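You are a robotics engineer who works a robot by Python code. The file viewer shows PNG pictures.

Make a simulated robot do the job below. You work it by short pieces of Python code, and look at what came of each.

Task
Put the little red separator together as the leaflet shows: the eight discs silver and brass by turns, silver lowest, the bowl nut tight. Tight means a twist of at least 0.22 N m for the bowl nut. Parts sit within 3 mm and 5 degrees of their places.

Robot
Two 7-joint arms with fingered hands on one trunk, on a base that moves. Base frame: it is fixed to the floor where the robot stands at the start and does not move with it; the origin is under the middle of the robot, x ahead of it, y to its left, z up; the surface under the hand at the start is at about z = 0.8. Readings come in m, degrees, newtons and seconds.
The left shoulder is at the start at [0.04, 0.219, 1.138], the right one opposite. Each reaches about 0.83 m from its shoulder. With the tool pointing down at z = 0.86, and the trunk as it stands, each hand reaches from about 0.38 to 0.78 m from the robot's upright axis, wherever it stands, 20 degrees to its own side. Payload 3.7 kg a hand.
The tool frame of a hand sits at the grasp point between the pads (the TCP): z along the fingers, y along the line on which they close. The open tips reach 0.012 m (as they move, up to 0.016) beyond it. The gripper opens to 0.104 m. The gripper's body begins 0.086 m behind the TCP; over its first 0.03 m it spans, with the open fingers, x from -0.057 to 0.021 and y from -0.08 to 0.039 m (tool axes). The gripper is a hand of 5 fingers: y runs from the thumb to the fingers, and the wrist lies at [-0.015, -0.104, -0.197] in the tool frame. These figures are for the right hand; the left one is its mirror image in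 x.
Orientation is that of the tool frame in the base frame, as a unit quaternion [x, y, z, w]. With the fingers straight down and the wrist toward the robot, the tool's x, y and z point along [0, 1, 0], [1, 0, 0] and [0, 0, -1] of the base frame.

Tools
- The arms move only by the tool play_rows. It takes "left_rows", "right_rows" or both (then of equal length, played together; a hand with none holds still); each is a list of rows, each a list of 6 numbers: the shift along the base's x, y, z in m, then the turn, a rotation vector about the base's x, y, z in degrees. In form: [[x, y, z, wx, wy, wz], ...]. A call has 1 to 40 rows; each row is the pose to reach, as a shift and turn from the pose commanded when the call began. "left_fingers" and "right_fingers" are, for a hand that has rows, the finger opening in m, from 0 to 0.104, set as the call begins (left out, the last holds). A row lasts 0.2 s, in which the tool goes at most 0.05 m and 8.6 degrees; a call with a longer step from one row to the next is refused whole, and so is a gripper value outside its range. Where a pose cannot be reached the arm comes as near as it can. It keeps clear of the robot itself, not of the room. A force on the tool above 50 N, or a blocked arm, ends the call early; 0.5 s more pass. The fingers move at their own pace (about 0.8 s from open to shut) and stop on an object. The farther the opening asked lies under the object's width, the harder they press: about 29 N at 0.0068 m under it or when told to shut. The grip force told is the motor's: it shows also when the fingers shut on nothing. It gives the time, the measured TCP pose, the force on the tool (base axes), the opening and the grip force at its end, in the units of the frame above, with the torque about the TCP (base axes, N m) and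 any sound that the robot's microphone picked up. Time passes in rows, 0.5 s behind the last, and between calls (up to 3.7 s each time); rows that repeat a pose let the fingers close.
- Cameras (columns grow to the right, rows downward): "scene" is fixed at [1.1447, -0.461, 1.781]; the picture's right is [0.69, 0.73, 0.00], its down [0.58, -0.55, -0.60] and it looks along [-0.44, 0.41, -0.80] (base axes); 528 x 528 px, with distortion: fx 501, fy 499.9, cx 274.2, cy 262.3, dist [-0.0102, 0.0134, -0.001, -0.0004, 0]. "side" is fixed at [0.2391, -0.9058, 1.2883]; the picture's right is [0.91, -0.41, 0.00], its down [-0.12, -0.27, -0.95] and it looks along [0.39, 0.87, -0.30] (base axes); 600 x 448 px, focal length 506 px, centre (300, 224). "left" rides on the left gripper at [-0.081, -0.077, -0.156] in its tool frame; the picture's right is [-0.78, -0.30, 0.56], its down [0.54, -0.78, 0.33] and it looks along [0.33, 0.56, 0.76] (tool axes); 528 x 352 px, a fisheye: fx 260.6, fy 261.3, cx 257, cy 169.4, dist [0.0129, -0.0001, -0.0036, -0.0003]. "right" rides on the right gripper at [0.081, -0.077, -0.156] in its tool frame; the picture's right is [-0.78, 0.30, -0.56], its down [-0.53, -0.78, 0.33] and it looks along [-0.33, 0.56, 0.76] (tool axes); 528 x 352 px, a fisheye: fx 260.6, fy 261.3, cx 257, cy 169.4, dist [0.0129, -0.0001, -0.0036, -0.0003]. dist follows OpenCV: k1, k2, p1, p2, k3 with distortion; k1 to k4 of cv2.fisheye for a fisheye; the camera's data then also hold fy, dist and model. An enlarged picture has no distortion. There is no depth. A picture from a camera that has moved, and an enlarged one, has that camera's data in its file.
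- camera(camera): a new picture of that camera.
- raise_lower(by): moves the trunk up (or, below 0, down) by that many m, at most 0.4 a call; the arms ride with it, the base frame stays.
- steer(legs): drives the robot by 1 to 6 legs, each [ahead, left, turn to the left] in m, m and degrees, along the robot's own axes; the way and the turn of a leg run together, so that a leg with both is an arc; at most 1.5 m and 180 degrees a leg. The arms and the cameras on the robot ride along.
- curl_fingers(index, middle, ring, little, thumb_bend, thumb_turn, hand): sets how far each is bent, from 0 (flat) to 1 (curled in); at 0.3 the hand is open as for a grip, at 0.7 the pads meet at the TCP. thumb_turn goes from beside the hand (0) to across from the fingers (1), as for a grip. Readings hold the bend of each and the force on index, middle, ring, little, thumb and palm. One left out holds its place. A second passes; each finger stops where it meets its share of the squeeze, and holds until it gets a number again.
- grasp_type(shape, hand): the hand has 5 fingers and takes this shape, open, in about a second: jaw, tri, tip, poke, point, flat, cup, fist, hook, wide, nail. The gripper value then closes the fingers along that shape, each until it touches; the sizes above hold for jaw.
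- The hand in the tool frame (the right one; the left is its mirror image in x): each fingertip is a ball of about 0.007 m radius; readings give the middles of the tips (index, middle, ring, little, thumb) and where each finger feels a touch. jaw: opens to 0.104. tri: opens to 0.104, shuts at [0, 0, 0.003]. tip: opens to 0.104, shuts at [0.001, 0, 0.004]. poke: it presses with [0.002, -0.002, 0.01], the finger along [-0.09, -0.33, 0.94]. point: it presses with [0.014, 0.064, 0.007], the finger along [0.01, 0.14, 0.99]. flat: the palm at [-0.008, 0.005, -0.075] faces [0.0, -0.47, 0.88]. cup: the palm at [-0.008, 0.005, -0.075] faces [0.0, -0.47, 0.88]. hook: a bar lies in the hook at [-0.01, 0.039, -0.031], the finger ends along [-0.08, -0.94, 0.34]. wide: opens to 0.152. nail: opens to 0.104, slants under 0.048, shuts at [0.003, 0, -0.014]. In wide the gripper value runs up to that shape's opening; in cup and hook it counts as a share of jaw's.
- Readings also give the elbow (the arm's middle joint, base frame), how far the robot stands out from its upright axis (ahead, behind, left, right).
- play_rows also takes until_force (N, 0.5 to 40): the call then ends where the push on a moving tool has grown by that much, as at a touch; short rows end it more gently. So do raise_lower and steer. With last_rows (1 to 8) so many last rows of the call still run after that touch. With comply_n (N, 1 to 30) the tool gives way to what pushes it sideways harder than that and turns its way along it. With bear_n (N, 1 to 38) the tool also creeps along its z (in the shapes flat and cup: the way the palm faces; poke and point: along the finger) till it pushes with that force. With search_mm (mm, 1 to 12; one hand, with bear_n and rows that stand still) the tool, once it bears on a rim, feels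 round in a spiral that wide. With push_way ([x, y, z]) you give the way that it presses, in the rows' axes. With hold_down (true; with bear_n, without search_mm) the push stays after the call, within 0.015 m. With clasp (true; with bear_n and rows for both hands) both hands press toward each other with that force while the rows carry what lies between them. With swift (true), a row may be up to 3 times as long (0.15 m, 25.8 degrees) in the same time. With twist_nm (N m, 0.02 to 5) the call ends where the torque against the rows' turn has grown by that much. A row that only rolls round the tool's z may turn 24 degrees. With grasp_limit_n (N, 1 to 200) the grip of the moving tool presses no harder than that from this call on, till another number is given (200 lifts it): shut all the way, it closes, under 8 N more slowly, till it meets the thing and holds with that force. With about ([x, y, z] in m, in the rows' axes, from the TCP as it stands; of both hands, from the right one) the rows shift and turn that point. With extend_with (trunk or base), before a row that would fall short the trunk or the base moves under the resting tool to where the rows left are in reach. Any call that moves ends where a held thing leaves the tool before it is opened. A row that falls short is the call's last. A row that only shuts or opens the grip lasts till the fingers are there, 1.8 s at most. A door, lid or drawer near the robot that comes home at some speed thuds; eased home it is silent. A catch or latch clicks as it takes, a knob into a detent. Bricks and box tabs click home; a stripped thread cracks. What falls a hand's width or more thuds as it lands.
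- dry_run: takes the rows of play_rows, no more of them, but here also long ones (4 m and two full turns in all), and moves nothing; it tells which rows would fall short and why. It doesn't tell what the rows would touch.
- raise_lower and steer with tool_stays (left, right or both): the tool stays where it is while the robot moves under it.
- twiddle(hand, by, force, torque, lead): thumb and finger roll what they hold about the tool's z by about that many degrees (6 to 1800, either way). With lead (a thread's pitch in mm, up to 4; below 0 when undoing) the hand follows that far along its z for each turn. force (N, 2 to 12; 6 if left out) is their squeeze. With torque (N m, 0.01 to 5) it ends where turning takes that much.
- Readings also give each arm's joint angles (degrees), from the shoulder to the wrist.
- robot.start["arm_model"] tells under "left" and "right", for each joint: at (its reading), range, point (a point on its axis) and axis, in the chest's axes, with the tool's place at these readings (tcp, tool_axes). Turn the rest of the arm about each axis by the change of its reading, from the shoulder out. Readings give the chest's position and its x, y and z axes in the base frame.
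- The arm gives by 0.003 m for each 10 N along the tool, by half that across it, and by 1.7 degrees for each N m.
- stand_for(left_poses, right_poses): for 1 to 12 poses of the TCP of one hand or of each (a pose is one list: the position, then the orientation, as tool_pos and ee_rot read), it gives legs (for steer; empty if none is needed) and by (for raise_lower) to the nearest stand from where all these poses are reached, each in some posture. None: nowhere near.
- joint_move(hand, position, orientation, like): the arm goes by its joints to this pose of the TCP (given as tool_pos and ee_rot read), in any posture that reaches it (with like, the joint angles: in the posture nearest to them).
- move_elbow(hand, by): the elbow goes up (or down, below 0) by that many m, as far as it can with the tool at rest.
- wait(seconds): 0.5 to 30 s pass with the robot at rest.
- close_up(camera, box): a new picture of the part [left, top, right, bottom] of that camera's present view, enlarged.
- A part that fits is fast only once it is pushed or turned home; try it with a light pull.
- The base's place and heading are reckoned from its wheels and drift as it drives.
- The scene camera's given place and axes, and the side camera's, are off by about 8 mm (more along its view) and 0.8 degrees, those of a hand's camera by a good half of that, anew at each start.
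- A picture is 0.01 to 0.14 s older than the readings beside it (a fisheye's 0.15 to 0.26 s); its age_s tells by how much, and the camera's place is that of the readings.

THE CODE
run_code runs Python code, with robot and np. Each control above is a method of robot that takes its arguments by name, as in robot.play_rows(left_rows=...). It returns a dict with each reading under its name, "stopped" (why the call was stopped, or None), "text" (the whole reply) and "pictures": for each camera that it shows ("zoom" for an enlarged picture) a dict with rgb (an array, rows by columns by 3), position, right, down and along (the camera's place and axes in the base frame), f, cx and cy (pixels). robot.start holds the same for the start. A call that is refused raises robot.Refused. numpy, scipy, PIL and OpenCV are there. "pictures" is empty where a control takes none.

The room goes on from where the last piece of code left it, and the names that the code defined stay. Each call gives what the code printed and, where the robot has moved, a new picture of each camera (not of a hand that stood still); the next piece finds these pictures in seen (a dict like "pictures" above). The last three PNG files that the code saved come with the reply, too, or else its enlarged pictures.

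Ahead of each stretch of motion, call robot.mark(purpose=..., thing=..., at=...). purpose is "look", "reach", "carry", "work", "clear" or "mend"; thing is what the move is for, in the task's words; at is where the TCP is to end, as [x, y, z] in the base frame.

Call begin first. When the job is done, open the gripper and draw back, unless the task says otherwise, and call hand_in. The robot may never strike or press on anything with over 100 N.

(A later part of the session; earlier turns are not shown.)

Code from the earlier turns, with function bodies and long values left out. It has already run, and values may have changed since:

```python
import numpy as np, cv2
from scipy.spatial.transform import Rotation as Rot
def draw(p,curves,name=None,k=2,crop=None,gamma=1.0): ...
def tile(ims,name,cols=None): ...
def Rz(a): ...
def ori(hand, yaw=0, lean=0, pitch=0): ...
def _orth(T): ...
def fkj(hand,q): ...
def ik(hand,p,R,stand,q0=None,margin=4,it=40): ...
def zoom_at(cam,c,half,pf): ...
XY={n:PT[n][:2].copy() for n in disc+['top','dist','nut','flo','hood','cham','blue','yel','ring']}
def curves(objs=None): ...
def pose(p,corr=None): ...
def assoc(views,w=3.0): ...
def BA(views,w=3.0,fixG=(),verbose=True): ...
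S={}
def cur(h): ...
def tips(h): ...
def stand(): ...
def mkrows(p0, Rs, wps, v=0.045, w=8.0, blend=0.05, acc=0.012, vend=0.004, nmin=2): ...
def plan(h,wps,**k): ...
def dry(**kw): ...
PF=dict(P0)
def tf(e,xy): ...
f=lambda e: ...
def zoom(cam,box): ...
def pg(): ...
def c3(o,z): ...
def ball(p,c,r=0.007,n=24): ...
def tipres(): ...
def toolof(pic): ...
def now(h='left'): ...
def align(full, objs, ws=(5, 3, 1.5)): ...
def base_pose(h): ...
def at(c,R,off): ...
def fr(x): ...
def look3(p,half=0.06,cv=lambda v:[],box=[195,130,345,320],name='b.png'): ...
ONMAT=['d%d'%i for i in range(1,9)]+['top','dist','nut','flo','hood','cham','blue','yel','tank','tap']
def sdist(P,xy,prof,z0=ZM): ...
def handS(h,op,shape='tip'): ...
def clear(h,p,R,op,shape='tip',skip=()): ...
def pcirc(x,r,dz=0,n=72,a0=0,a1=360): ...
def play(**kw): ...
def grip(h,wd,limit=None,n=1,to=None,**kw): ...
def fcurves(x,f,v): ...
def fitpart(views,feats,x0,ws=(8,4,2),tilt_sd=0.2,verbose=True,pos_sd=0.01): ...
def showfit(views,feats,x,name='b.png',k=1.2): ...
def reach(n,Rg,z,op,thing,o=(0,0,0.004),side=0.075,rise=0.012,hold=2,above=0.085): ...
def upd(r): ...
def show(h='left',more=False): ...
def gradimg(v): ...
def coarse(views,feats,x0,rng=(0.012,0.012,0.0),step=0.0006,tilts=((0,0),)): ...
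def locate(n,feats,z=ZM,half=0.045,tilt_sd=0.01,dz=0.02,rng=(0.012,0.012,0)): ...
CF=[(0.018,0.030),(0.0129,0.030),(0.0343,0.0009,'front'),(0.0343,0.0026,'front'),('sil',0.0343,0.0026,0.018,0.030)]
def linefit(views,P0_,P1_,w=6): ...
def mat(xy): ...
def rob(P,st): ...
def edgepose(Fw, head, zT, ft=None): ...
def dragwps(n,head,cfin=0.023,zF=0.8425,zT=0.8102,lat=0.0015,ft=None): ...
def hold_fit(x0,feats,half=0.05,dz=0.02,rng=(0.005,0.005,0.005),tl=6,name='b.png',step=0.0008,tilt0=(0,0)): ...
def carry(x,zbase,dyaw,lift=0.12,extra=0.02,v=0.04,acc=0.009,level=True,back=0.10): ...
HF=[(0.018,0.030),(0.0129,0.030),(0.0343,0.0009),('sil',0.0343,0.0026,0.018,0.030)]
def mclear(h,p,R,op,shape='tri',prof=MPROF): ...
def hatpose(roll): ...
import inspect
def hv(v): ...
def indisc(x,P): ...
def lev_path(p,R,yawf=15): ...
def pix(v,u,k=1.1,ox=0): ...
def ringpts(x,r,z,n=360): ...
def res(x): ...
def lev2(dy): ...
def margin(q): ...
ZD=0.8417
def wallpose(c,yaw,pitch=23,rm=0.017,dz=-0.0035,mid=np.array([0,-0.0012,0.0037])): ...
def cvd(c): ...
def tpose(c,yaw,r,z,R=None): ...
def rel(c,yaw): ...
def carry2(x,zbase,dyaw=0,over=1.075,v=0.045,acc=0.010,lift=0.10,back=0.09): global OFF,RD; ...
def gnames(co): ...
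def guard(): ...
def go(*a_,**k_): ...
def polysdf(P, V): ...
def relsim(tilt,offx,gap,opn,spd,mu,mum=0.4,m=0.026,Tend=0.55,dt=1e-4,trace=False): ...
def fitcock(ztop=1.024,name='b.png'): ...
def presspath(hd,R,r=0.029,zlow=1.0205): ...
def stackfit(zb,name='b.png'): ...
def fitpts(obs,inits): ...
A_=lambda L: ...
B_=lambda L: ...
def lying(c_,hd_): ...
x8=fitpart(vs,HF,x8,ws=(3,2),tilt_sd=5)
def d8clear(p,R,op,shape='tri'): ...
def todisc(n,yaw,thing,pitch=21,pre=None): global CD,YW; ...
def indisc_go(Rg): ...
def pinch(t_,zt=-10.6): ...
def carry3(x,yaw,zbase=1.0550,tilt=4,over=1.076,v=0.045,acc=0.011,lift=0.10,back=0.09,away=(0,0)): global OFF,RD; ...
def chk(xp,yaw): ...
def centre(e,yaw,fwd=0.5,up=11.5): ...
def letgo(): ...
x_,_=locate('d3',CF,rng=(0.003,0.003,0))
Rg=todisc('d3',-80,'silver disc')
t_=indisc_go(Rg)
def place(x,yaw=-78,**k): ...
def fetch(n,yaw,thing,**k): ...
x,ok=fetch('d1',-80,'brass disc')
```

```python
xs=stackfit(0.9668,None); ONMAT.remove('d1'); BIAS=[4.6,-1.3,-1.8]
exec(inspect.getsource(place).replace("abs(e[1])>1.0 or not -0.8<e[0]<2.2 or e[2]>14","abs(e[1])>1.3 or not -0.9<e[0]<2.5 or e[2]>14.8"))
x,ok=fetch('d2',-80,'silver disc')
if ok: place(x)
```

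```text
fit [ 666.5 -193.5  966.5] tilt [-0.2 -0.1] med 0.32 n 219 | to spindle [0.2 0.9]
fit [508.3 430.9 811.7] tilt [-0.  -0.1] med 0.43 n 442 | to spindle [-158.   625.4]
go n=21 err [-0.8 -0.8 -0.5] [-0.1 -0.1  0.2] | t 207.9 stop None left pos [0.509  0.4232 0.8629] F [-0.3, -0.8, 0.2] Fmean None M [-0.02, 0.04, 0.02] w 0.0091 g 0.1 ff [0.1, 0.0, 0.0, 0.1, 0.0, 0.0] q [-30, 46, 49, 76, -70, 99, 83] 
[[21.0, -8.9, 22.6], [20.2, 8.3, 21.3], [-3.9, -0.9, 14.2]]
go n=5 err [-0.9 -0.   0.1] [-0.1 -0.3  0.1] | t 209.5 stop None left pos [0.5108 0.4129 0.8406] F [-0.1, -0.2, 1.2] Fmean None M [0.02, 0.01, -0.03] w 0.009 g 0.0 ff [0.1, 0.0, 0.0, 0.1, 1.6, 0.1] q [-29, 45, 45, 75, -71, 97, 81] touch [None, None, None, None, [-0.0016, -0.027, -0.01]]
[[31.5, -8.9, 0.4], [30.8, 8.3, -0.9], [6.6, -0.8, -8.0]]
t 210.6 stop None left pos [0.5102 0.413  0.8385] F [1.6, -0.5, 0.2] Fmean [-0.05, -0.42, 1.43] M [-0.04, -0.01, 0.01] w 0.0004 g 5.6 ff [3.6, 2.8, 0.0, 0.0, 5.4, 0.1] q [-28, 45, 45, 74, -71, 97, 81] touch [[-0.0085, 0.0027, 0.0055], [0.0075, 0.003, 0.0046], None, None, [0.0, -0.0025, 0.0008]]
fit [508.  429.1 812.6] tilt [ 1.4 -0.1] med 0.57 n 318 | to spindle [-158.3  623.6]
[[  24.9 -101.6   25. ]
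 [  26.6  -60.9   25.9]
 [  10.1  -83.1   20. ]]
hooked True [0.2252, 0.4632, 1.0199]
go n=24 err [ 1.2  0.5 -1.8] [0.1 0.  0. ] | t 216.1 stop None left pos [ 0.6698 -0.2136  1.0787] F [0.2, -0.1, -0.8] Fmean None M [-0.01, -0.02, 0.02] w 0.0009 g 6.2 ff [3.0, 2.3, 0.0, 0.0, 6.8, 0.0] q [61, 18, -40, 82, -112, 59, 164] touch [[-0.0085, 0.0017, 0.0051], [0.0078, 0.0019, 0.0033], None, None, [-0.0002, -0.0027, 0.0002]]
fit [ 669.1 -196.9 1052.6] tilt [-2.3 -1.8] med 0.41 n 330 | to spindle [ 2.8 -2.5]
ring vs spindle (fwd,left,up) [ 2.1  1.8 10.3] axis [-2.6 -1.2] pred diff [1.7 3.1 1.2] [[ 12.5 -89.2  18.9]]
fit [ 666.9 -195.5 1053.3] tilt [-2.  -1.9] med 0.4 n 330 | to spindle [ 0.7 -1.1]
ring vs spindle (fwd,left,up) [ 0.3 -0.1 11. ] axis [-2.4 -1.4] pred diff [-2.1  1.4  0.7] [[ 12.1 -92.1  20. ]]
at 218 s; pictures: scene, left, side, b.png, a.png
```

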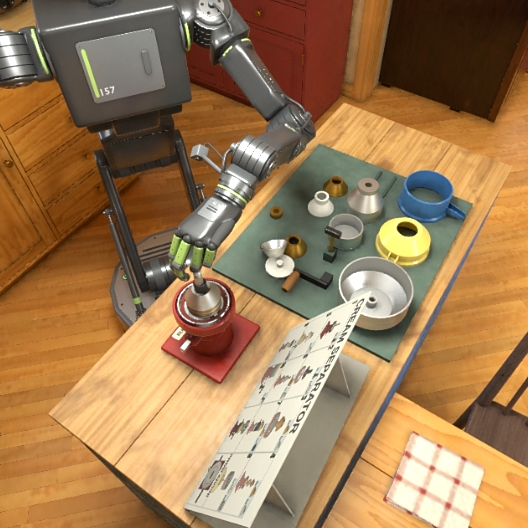

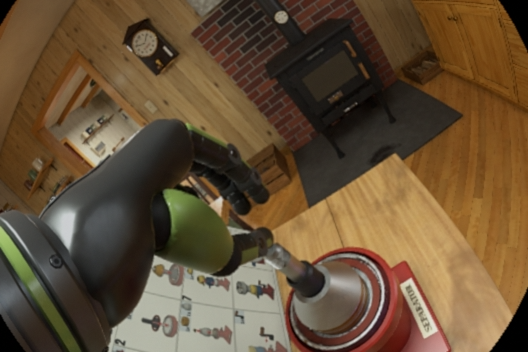

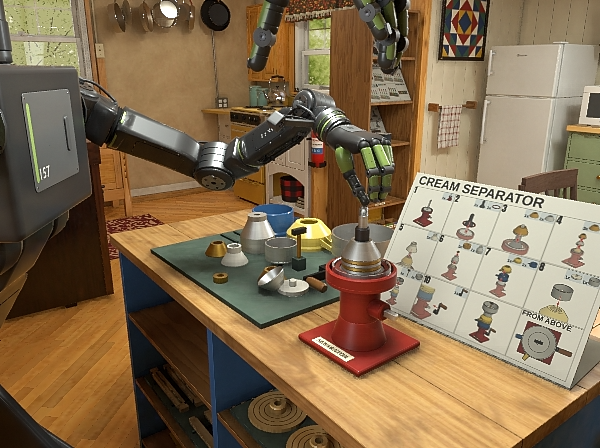

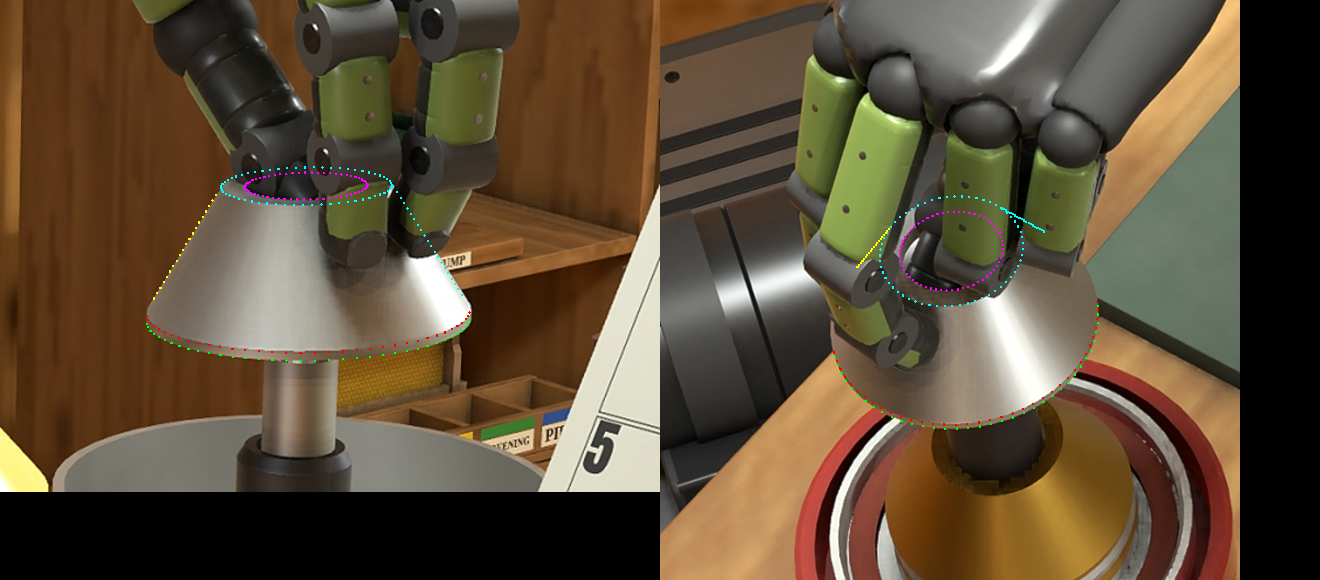

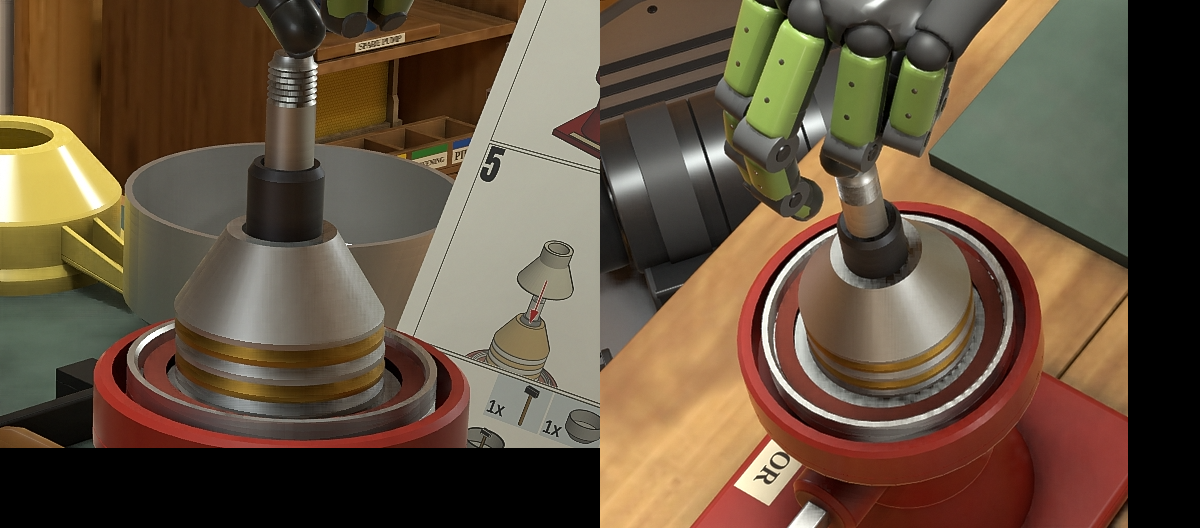

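```python
xs=stackfit(0.9728,None); ONMAT.remove('d2'); BIAS=[4.0,-2.0,-1.2]
p_,R_=tpose(c3('d4',ZD),-85,0.0068,-0.0095); print(clear('left',p_,R_,0.01,'tri',skip=('d4',)))
x,ok=fetch('d4',-85,'brass disc')
if ok: place(x)
```

```text
fit [ 665.6 -192.6  972.6] tilt [0.2 0.1] med 0.31 n 219 | to spindle [-0.7  1.8]
[('mat', 13), ('top', 22), ('hood', 24)]
fit [541.2 341.9 811.7] tilt [0.  0.2] med 0.34 n 418 | to spindle [-125.1  536.3]
go n=19 err [ 0.9 -0.2 -0.1] [ 0.2  0.  -0. ] | t 222.7 stop None left pos [0.5431 0.3347 0.8633] F [1.1, -0.5, -0.1] Fmean None M [-0.02, 0.01, 0.02] w 0.0092 g 0.2 ff [0.1, 0.1, 0.1, 0.0, 0.1, 0.0] q [-25, 50, 34, 86, -68, 88, 90] 
[[19.6, -7.0, 22.0], [20.9, 10.5, 22.6], [-4.4, 1.3, 14.1]]
go n=5 err [-0.8 -0.1 -1.6] [0.1 0.  0. ] | t 224.2 stop None left pos [0.5423 0.3235 0.839 ] F [0.3, 0.7, 1.8] Fmean None M [0.06, 0.02, -0.02] w 0.0092 g 0.3 ff [0.0, 0.0, 0.0, 0.1, 2.2, 0.0] q [-24, 48, 31, 85, -69, 86, 88] touch [None, None, None, None, [0.0005, -0.0298, -0.0106]]
[[30.7, -8.7, -2.3], [32.0, 8.8, -1.7], [6.8, -0.4, -10.2]]
t 225.7 stop None left pos [0.5415 0.3243 0.8398] F [-0.8, -0.2, 0.0] Fmean [-0.06, 0.02, 0.74] M [-0.03, 0.02, 0.03] w 0.0035 g 6.3 ff [2.6, 2.7, 0.0, 0.0, 5.4, 0.0] q [-24, 48, 30, 85, -69, 86, 88] touch [[-0.0072, 0.0017, 0.0051], [0.0064, 0.0011, 0.0038], None, None, [-0.0005, -0.0047, 0.0018]]
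fit [540.6 340.9 812.7] tilt [1.1 1.4] med 0.51 n 303 | to spindle [-125.7  535.3]
[[  25.9 -108.3   26.2]
 [  23.5  -68.8   26.7]
 [   7.7  -93.2   20.1]]
hooked True [0.2479, 0.4603, 1.0185]
go n=22 err [ 0.9  0.1 -1.1] [ 0.3  0.1 -0.1] | t 230.9 stop None left pos [ 0.6683 -0.2141  1.0813] F [0.4, -0.1, -0.4] Fmean None M [-0.03, 0.0, -0.02] w 0.0015 g 6.0 ff [3.2, 2.0, 0.0, 0.1, 5.8, 0.0] q [61, 18, -41, 84, -114, 59, 166] touch [[-0.0077, 0.0027, 0.0041], [0.0071, 0.0015, 0.004], None, None, [-0.0011, -0.0046, 0.0016]]
fit [ 666.1 -197.8 1053. ] tilt [-1.9  0.5] med 0.44 n 337 | to spindle [-0.2 -3.4]
ring vs spindle (fwd,left,up) [ 2.7 -0.6 10.6] axis [-1.7  0.9] pred diff [-0.3  2.1  0.1] [[  9.7 -85.2  21.5]]
fit [ 666.8 -196.5 1053.8] tilt [-1.7  0.3] med 0.44 n 336 | to spindle [ 0.5 -2.1]
ring vs spindle (fwd,left,up) [ 1.6  0.3 11.5] axis [-1.6  0.7] pred diff [0.8 1.3 0.8] [[  8.9 -86.1  22. ]]
at 233 s; pictures: scene, side, b.png, a.png
```

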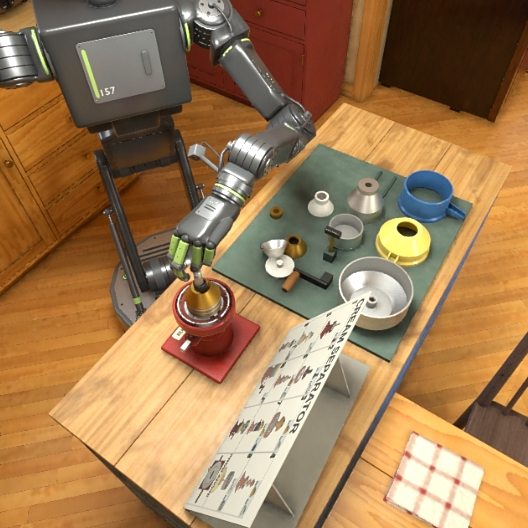

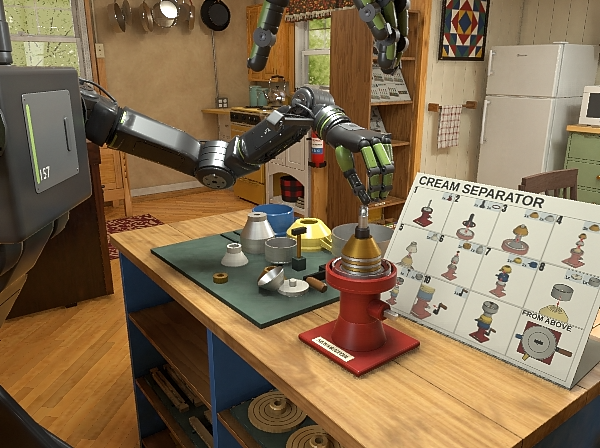

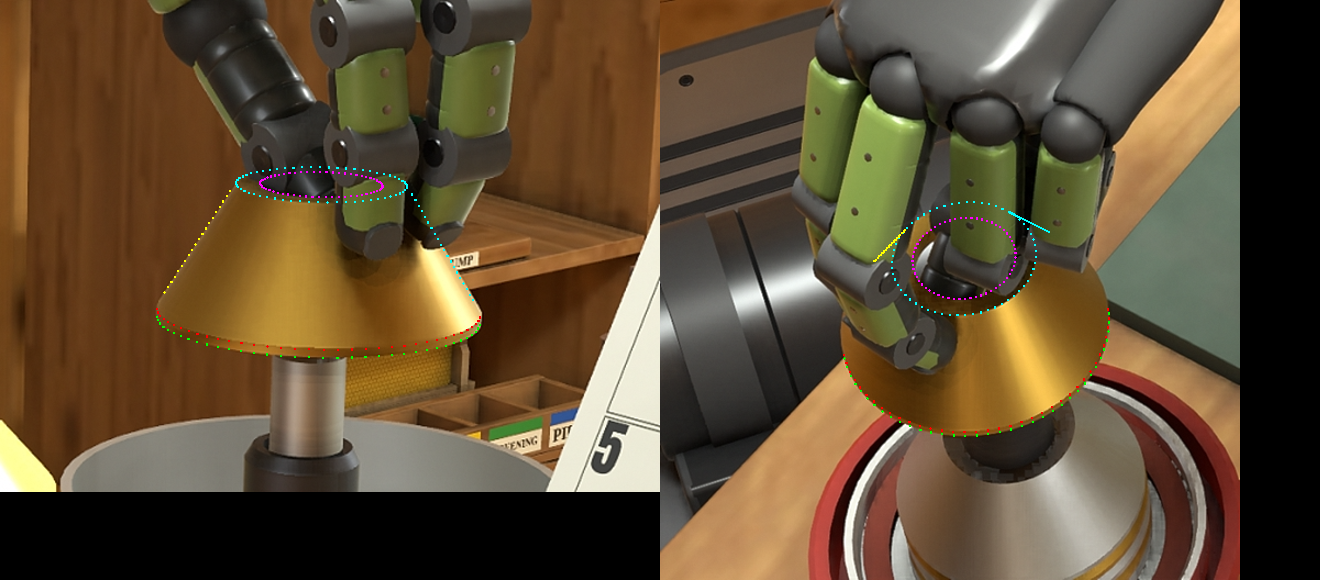

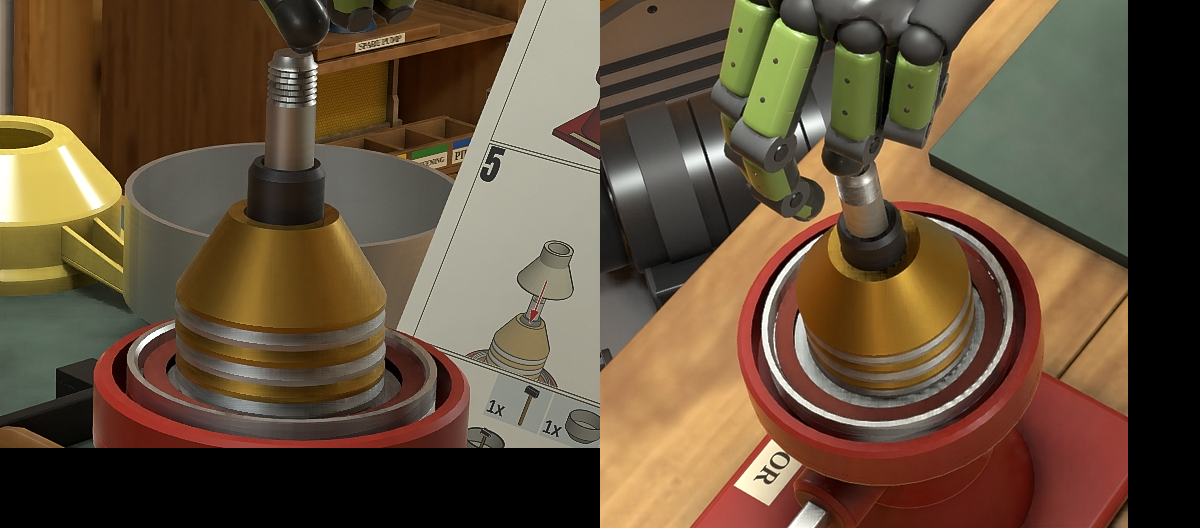

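```python
xs=stackfit(0.9788,None); ONMAT.remove('d4')
vs=[zoom_at(k,np.array([0.585,0.07,0.835]),0.07,PF[k]) for k in('side','scene')]
tile([draw(v,[ringpts(x8,.0343,.001,60)],k=1.3) for v in vs],'a.png')
```

```text
fit [ 666.  -193.2  978.4] tilt [-0.2 -0. ] med 0.36 n 221 | to spindle [-0.3  1.2]
at 233 s; pictures: a.png
```

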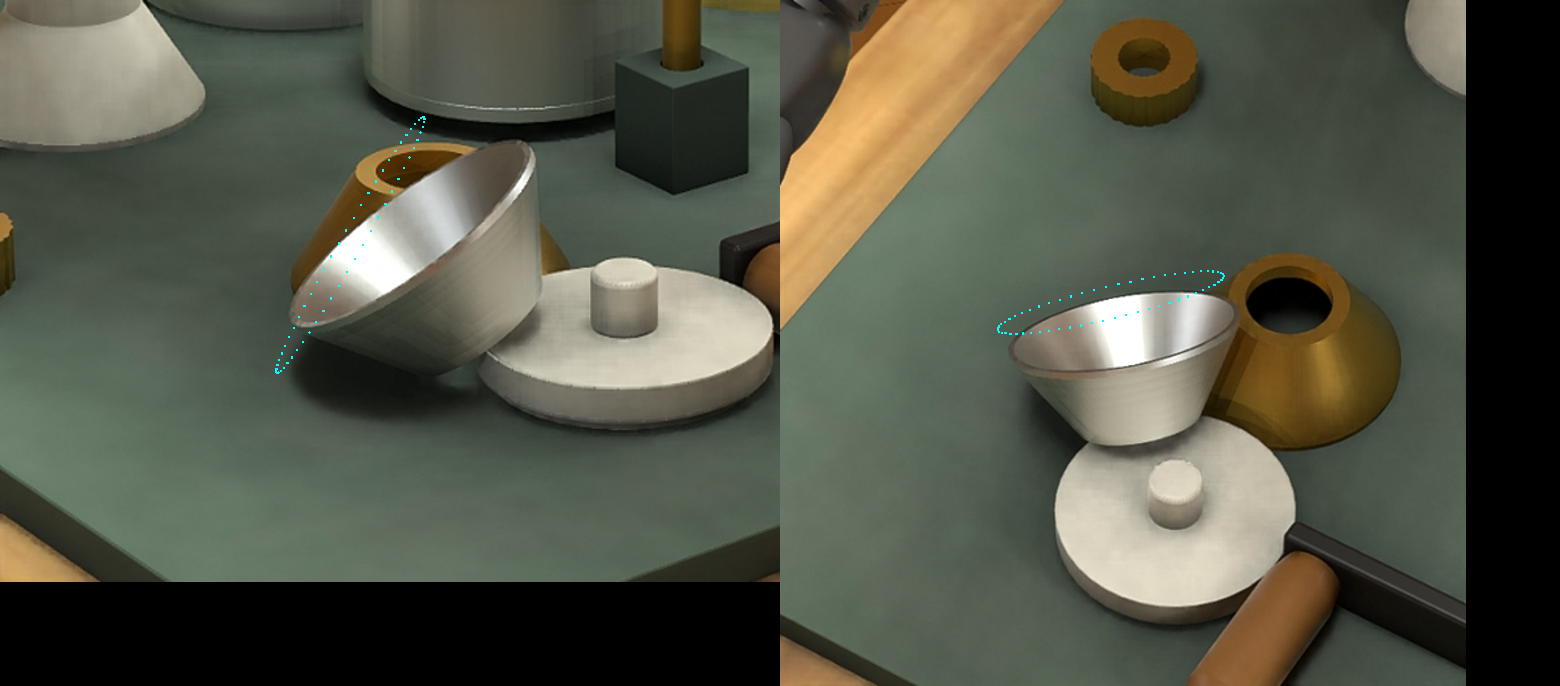

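```python
obs=[(vs[0],A_([(520,140),(534,165),(470,235),(400,285),(310,328),(292,310),(350,235),(440,168)]),.0343,.001),(vs[0],A_([(542,295),(490,350),(430,376)]),.018,.03),
     (vs[1],B_([(1008,350),(1060,312),(1160,291),(1235,310),(1170,360),(1070,377)]),.0343,.001),(vs[1],B_([(1088,440),(1140,443),(1195,422)]),.018,.03)]
def posed(c_,hd_,tl):
    rv=Rz(hd_)@[0,1,0]*np.radians(tl); return np.r_[c_,rv[:2]]
x8=fitpts(obs,[posed([0.588,0.066,0.848],h_,143) for h_ in(-50,-35,-20,0)])
x8=fitpart(vs,HF,x8,ws=(3,2),tilt_sd=5); showfit(vs,HF,x8,'b.png',1.0)
Q8=Rot.from_rotvec([x8[3],x8[4],0]).as_matrix(); ax8=Q8[:,2]; hd8=np.degrees(np.arctan2(ax8[1],ax8[0])); tl8=np.degrees(np.arccos(ax8[2])); print(ax8,hd8,tl8)
FLF=[(0.035,0.013),(0.008,0.0263)]
x_,_=locate('flo',FLF,rng=(0.018,0.018,0),dz=0.01); print(XY['flo']); XY['flo']=x_[:2].copy()
x_,_=locate('d7',CF,rng=(0.004,0.004,0)); XY['d7']=x_[:2].copy()
print(handS('left',0.01,'tri')[-40:].round(3).tolist())
```

```text
pts rms 1.3
fit [588.8  65.7 847.8] tilt [ 65.1 130. ] med 0.43 n 304 | to spindle [-77.5 260.1]
[ 0.50827051 -0.25465361 -0.82268622] -26.611777824209046 145.35460624126316
fit [634.4  43.5 811.5] tilt [ 0.2 -0.3] med 0.7 n 203 | to spindle [-31.9 238. ]
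[0.62510091 0.03092703]
fit [610.9 112.4 811.6] tilt [0.3 0.1] med 0.29 n 305 | to spindle [-55.4 306.8]
[[0.049, 0.025, -0.082, 0.011], [0.048, 0.026, -0.074, 0.01], [0.048, 0.027, -0.067, 0.01], [0.048, 0.027, -0.06, 0.009], [0.047, 0.028, -0.052, 0.008], [0.047, 0.028, -0.052, 0.008], [0.046, 0.023, -0.052, 0.008], [0.044, 0.018, -0.051, 0.008], [0.043, 0.013, -0.05, 0.008], [0.042, 0.008, -0.05, 0.008], [-0.01, 0.02, -0.088, 0.013], [-0.009, 0.005, -0.096, 0.014], [-0.008, -0.01, -0.105, 0.015], [-0.006, -0.025, -0.113, 0.016], [-0.005, -0.04, -0.122, 0.017], [0.01, 0.02, -0.088, 0.013], [0.01, 0.005, -0.096, 0.014], [0.01, -0.01, -0.105, 0.015], [0.011, -0.025, -0.113, 0.016], [0.011, -0.04, -0.122, 0.017], [0.03, 0.02, -0.088, 0.013], [0.029, 0.005, -0.096, 0.014], [0.028, -0.01, -0.105, 0.015], [0.028, -0.025, -0.113, 0.016], [0.027, -0.04, -0.122, 0.017], [0.045, 0.02, -0.088, 0.013], [0.044, 0.005, -0.096, 0.014], [0.042, -0.01, -0.105, 0.015], [0.04, -0.025, -0.113, 0.016], [0.039, -0.04, -0.122, 0.017], [0.015, -0.06, -0.14, 0.042], [0.015, -0.071, -0.154, 0.045], [0.015, -0.082, -0.168, 0.048], [0.015, -0.093, -0.183, 0.052], [0.015, -0.104, -0.197, 0.055], [-0.081, -0.077, -0.156, 0.022], [-0.078, -0.078, -0.158, 0.022], [-0.076, -0.078, -0.16, 0.021], [-0.073, -0.079, -0.163, 0.02], [-0.07, -0.08, -0.165, 0.02]]
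at 233 s; pictures: b.png
```

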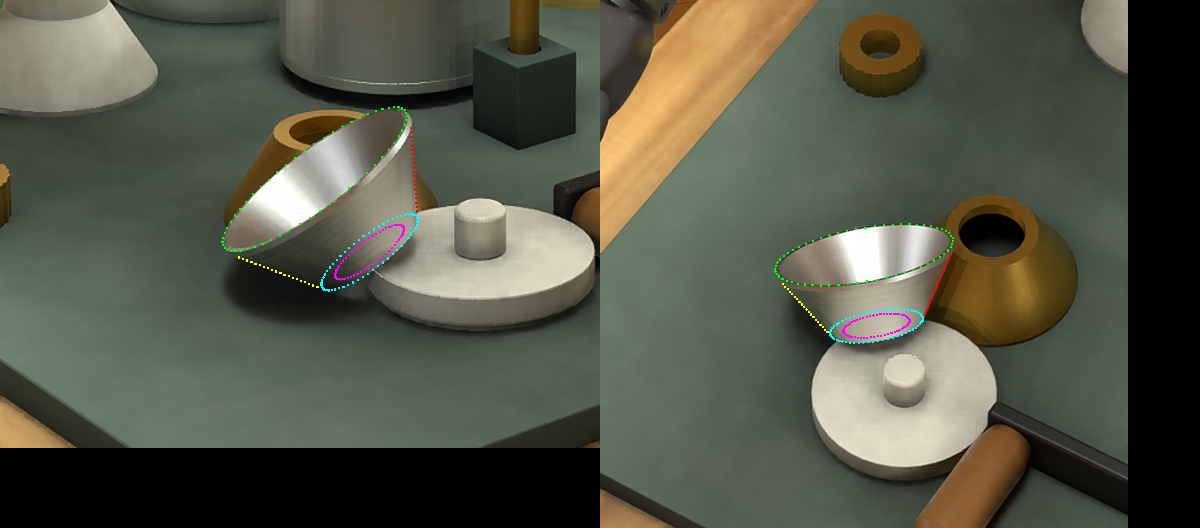

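```python
MID=np.array([0,-0.001,0.0035])
def tippose(P,yaw,tau,pitch,dz=0,dn=0):
    u_=Rz(yaw)@[1,0,0]; z_=np.array([0,0,1.]); t_=np.radians(tau); ax=np.sin(t_)*u_+np.cos(t_)*z_; e=-np.cos(t_)*u_+np.sin(t_)*z_
    R=ori('left',yaw,0,pitch); return np.r_[P,0.8124+dz]+0.0631*e+0.0095*ax-R@MID,R
u8=Rz(hd8)@[1,0,0]; e8=-np.cos(np.radians(tl8))*u8+np.sin(np.radians(tl8))*np.array([0,0,1.])
pin=x8[:3]+0.0288*e8+0.0104*ax8; Rp=ori('left',hd8,0,149-tl8); pp=pin-Rp@MID
q0=np.array(S['left_joint angles']); q,ep,er,_=ik('left',pp,Rp,stand(),q0); print(pp,np.round(q),ep,er,clear('left',pp,Rp,0.02,'tri'))
for yaw in(-45,-60,-75,-90):
    for C in([0.545,0.05],[0.555,0.02]):
        P=np.array(C)+0.034*(Rz(yaw)@[1,0,0])[:2]; o=[]
        for tau,pt in((97,52),(50,52)):
            p_,R_=tippose(P,yaw,tau,pt); q1,ep,er,_=ik('left',p_,R_,stand(),q)
            o.append(('ok' if ep<.001 and er<.5 else 'NO',round(margin(q1).min()),margin(q1).argmin()+1,clear('left',p_,R_,0.014,'tri')[:2]))
        print(yaw,C,np.round(np.array(mat(C))*1e3),np.round(np.array(mat(P))*1e3),o)
```

```text
[0.6159268 0.0520522 0.8591699] [   5.    5.    9.  117. -160.   83.  168.] 0.014302017920423737 7.205065971337072 [('flo', 11), ('d7', 29), ('mat', 35)]
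-45 [0.545, 0.05] [ 57. 114.] [74. 84.] [('ok', 29, np.int64(4), [('flo', 40), ('nut', 44)]), ('ok', 26, np.int64(4), [('mat', 37), ('nut', 47)])]
-45 [0.555, 0.02] [58. 82.] [75. 53.] [('ok', 32, np.int64(4), [('nut', 42), ('mat', 44)]), ('ok', 27, np.int64(4), [('mat', 37), ('nut', 45)])]
-60 [0.545, 0.05] [ 57. 114.] [65. 81.] [('ok', 35, np.int64(4), [('nut', 40), ('mat', 44)]), ('ok', 33, np.int64(4), [('mat', 37), ('nut', 42)])]
-60 [0.555, 0.02] [58. 82.] [67. 49.] [('ok', 37, np.int64(4), [('nut', 35), ('mat', 44)]), ('ok', 34, np.int64(4), [('nut', 37), ('mat', 37)])]
-75 [0.545, 0.05] [ 57. 114.] [57. 80.] [('ok', 37, np.int64(2), [('top', 20), ('nut', 43)]), ('ok', 39, np.int64(2), [('top', 13), ('mat', 37)])]
-75 [0.555, 0.02] [58. 82.] [58. 48.] [('ok', 37, np.int64(2), [('top', 32), ('nut', 37)]), ('ok', 38, np.int64(2), [('top', 10), ('mat', 37)])]
-90 [0.545, 0.05] [ 57. 114.] [48. 81.] [('ok', 39, np.int64(6), [('top', 8), ('cham', 39)]), ('ok', 33, np.int64(6), [('top', -3), ('hood', 25)])]
-90 [0.555, 0.02] [58. 82.] [50. 49.] [('ok', 37, np.int64(2), [('top', 24), ('d7', 34)]), ('ok', 36, np.int64(6), [('top', -3), ('cham', 28)])]
at 233 s; pictures: none, as the robot has not moved
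```

```python
def rimpinch(psi):
    er=Rot.from_rotvec(ax8*np.radians(psi)).apply(e8); c31,s31=np.cos(np.radians(31)),np.sin(np.radians(31))
    yv=c31*er+s31*ax8; zv=-s31*er+c31*ax8; R=np.stack([np.cross(yv,zv),yv,zv],1)
    return x8[:3]+0.0288*er+0.0104*ax8-R@MID,R
p,R=now()
for psi in(0,15,30):
    pp,Rp=rimpinch(psi); w=[(p+[-0.01,0.03,0.01],R,0.03),(pp+[0.0,-0.03,0.12],Rp,0.08),(pp-Rp[:,2]*0.03,Rp,0.01),(pp,Rp)]
    t=robot.dry_run(left_rows=mkrows(p,R,w,acc=0.013))['text']; print(psi,pp.round(4),Rp.round(2).tolist(),t[:330].split('\n')[0],clear('left',pp,Rp,0.02,'tri')[:2])
    for qi in([30,60,-70,110,40,-30,10],q0):
        q,ep,er,_=ik('left',pp,Rp,stand(),np.array(qi,float)); print('   ',np.round(q),round(ep,4),round(er,1))
```

```text
0 [0.6159 0.0521 0.8592] [[0.45, 0.89, 0.06], [0.89, -0.45, -0.03], [-0.0, 0.06, -1.0]] left hand would fall short: row 8, 9, 10, 11, 12, 13, 14, 15 (row 8: joint 5, 7 at its end (1 is at the shoulder); short by 0.018 m and 5.0 degrees; another posture of the arm reaches the last pose; with extend_with the robot looks for a place from which the rows are in reach) [('flo', 11), ('d7', 29)]
    [ 29.  52. -49. 118.  25. -67.  52.] 0.0 0.0
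    [   5.    5.    9.  117. -160.   83.  168.] 0.0143 7.2
15 [0.6115 0.0452 0.8586] [[0.62, 0.77, 0.13], [0.77, -0.63, 0.08], [0.15, 0.05, -0.99]] left hand would fall short: row 8, 9, 10, 11, 12, 13, 14 (row 8: joint 5, 7 at its end (1 is at the shoulder); short by 0.008 m and 2.0 degrees; another posture of the arm reaches the last pose; with extend_with the robot looks for a place from which the rows are in reach) [('flo', 11), ('d7', 33)]
    [ 33.  52. -54. 118.  25. -67.  39.] 0.0001 0.0
    [   7.   14.   -3.  117. -160.   82.  168.] 0.009 4.6
30 [0.6058 0.0395 0.8568] [[0.76, 0.62, 0.22], [0.59, -0.79, 0.18], [0.28, -0.0, -0.96]] every row is in reach [('flo', 12), ('mat', 34)]
    [ 36.  51. -58. 119.  26. -66.  27.] 0.0001 0.0
    [  10.   23.  -15.  118. -160.   80.  168.] 0.0042 2.1
at 233 s; pictures: scene, side
```

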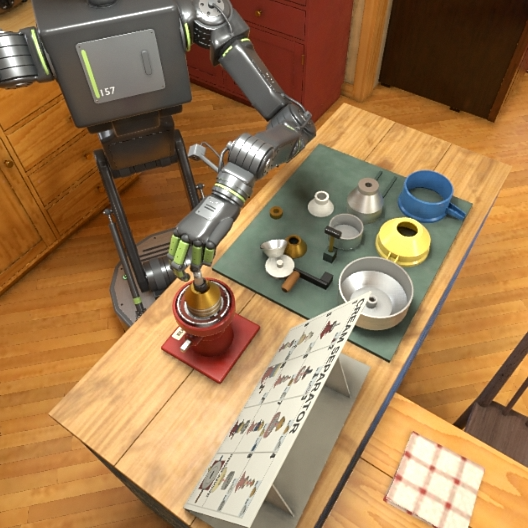

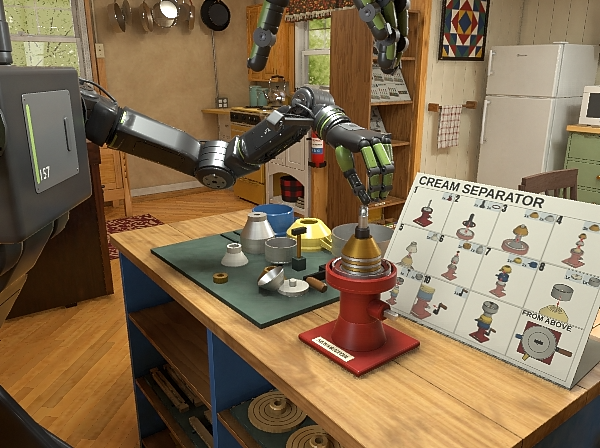

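```python
def longrows(p,R,poses):
    return [[*map(float,q_-p),*map(float,np.degrees(Rot.from_matrix(R_@R.T).as_rotvec()))] for q_,R_ in poses]
for psi in(35,45):
  for yaw in(-55,-65,-72):
    pp,Rp=rimpinch(psi); C=np.array([0.548,0.04]); P=C+0.034*(Rz(yaw)@[1,0,0])[:2]
    poses=[(p+[-0.01,0.03,0.01],R),(pp+[0.0,-0.03,0.12],Rp),(pp,Rp),(pp+[0,0,0.04],Rp),tippose(P,yaw,90,59,0.02),tippose(P,yaw,90,59),tippose(P,yaw,50,59)]
    poses+=[(poses[-1][0]-Rz(yaw)@[0.035,0,0],poses[-1][1]),tpose(np.r_[C,ZD],-80,-0.004,0.03),tpose(np.r_[C,ZD],-80,0.007,-0.01)]
    t=robot.dry_run(left_rows=longrows(p,R,poses))['text']; print(psi,yaw,t[:200].split('\n')[0],[clear('left',*poses[i],0.014,'tri')[:2] for i in(2,5,6,7)])
```

```text
35 -55 every row is in reach [[('flo', 12), ('mat', 34)], [('nut', 19), ('mat', 24)], [('mat', 15), ('nut', 23)], [('mat', 15), ('nut', 38)]]
35 -65 every row is in reach [[('flo', 12), ('mat', 34)], [('nut', 18), ('mat', 24)], [('mat', 15), ('nut', 22)], [('mat', 15), ('top', 36)]]
35 -72 every row is in reach [[('flo', 12), ('mat', 34)], [('top', 8), ('nut', 20)], [('top', 3), ('mat', 15)], [('top', 11), ('mat', 15)]]
45 -55 every row is in reach [[('flo', 15), ('mat', 31)], [('nut', 19), ('mat', 24)], [('mat', 15), ('nut', 23)], [('mat', 15), ('nut', 38)]]
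45 -65 every row is in reach [[('flo', 15), ('mat', 31)], [('nut', 18), ('mat', 24)], [('mat', 15), ('nut', 22)], [('mat', 15), ('top', 36)]]
45 -72 every row is in reach [[('flo', 15), ('mat', 31)], [('top', 8), ('nut', 20)], [('top', 3), ('mat', 15)], [('top', 11), ('mat', 15)]]
at 233 s; pictures: scene, side
```

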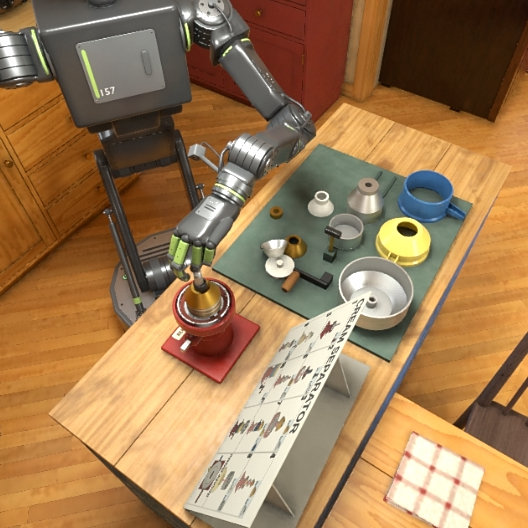

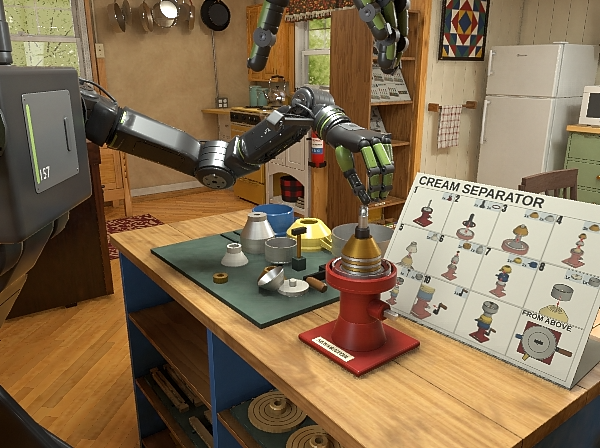

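```python
pp,Rp=rimpinch(35); p,R=now()
robot.mark(purpose='mend',thing='tipped silver disc',at=pp.tolist())
go('left',[(p+[-0.01,0.03,0.01],R,0.03),(pp+[0.0,-0.03,0.12],Rp,0.08),(pp-Rp[:,2]*0.035,Rp,0.012),(pp+Rp[:,2]*0.001,Rp)],check=True,acc=0.011,vend=0.002)
print(indisc(x8,tips('left')[[0,1,4]]))
a,b,c=look3(pp,0.05,cv=lambda v:[ringpts(x8,.0343,.001,60)]+[ball(v,t) for t in tips('left')[[0,1,4]]],box=[200,160,340,300])
```

```text
go n=14 err [-0.6 -0.9 -0.8] [-0.2  0.2 -0.2] | t 236.0 stop None left pos [0.6033 0.0374 0.8542] F [0.4, 0.4, -0.5] Fmean None M [-0.02, -0.04, 0.04] w 0.0163 g 0.0 ff [0.0, 0.1, 0.1, 0.1, 0.0, 0.1] q [10, 23, -18, 119, -164, 81, 166] 
[[  43.1 -157.8   20.1]
 [  43.1  178.    20.7]
 [  16.1 -167.4    3.7]]
at 236 s; pictures: scene, left, side, b.png
```

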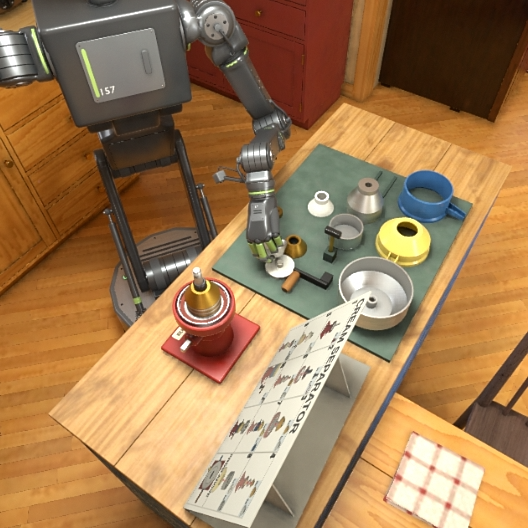

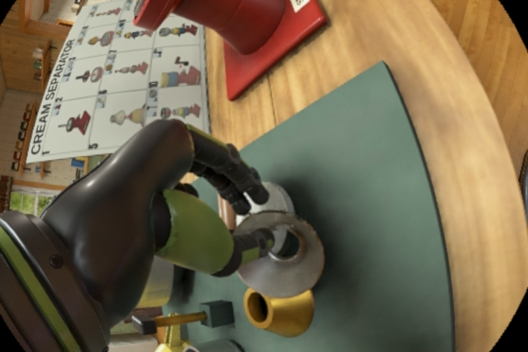

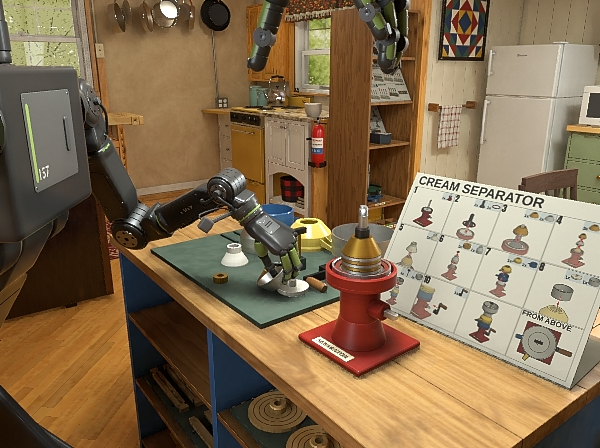

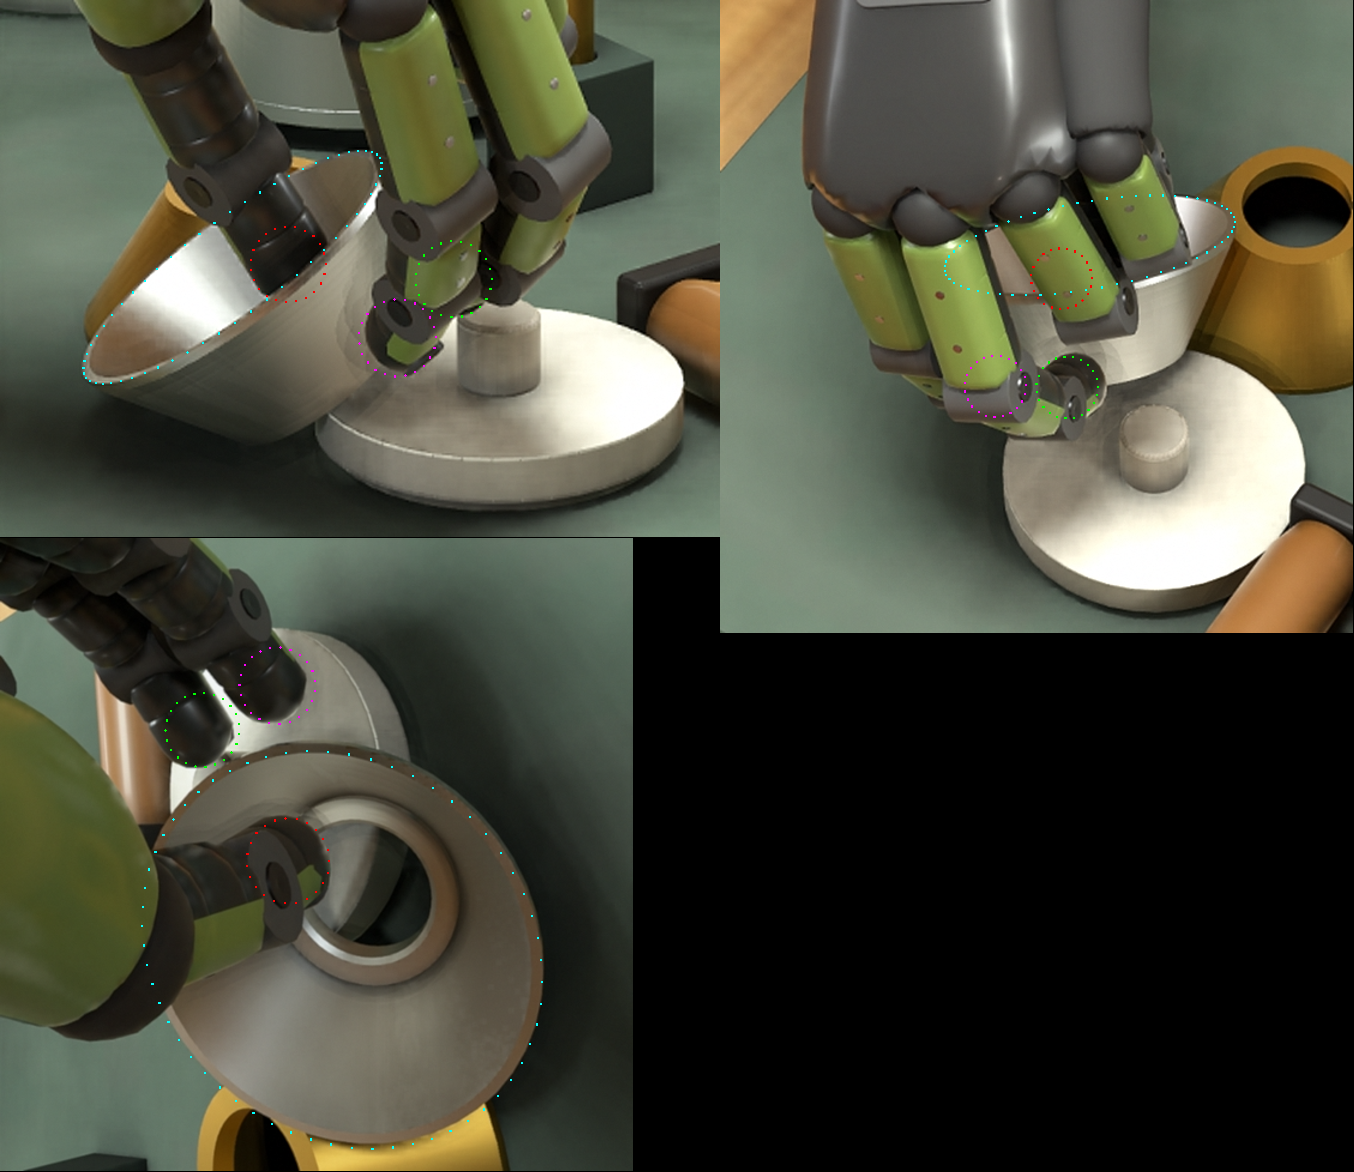

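```python
print(S['left_elbow'])
grip('left',0.0,limit=5.5); p,R=now(); ff=S['left_finger forces']
vs=[zoom_at(k,x8[:3],0.06,PF[k]) for k in('side','scene')]
x=fitpart(vs,HF,x8,ws=(8,5,3,2),tilt_sd=5); print(indisc(x,tips('left')[[0,1,4]]))
Q=Rot.from_rotvec([x[3],x[4],0]).as_matrix(); OFF=R.T@(x[:3]-p); RD=R.T@Q; print('disc in tool',(OFF*1e3).round(1),RD[:,2].round(3))
showfit(vs,HF,x,'b.png',1.0)
```

```text
[0.3344, 0.3001, 0.9258]
t 237.5 stop None left pos [0.6033 0.0372 0.8543] F [-0.3, 0.0, -0.2] Fmean [-0.01, 0.06, -0.26] M [-0.02, -0.03, 0.0] w 0.0 g 5.6 ff [3.0, 2.5, 0.0, 0.0, 5.3, 0.1] q [10, 23, -18, 119, -164, 81, 166] touch [[-0.0087, 0.0005, 0.0043], [0.0067, 0.0014, 0.0032], None, None, [-0.0009, -0.0022, 0.0024]]
  tips [-0.0091, 0.0053, 0.0038] [0.0089, 0.0059, 0.0039] [-0.0003, -0.0068, 0.0027]
fit [589.5  65.2 848.2] tilt [ 74.9 128.8] med 0.36 n 253 | to spindle [-76.8 259.6]
[[  35.  -161.7   14.5]
 [  35.   168.5   13.8]
 [  23.5 -174.4    7.2]]
disc in tool [  1.7 -30.8   7.8] [-0.058  0.482  0.874]
at 238 s; pictures: scene, left, side, b.png
```

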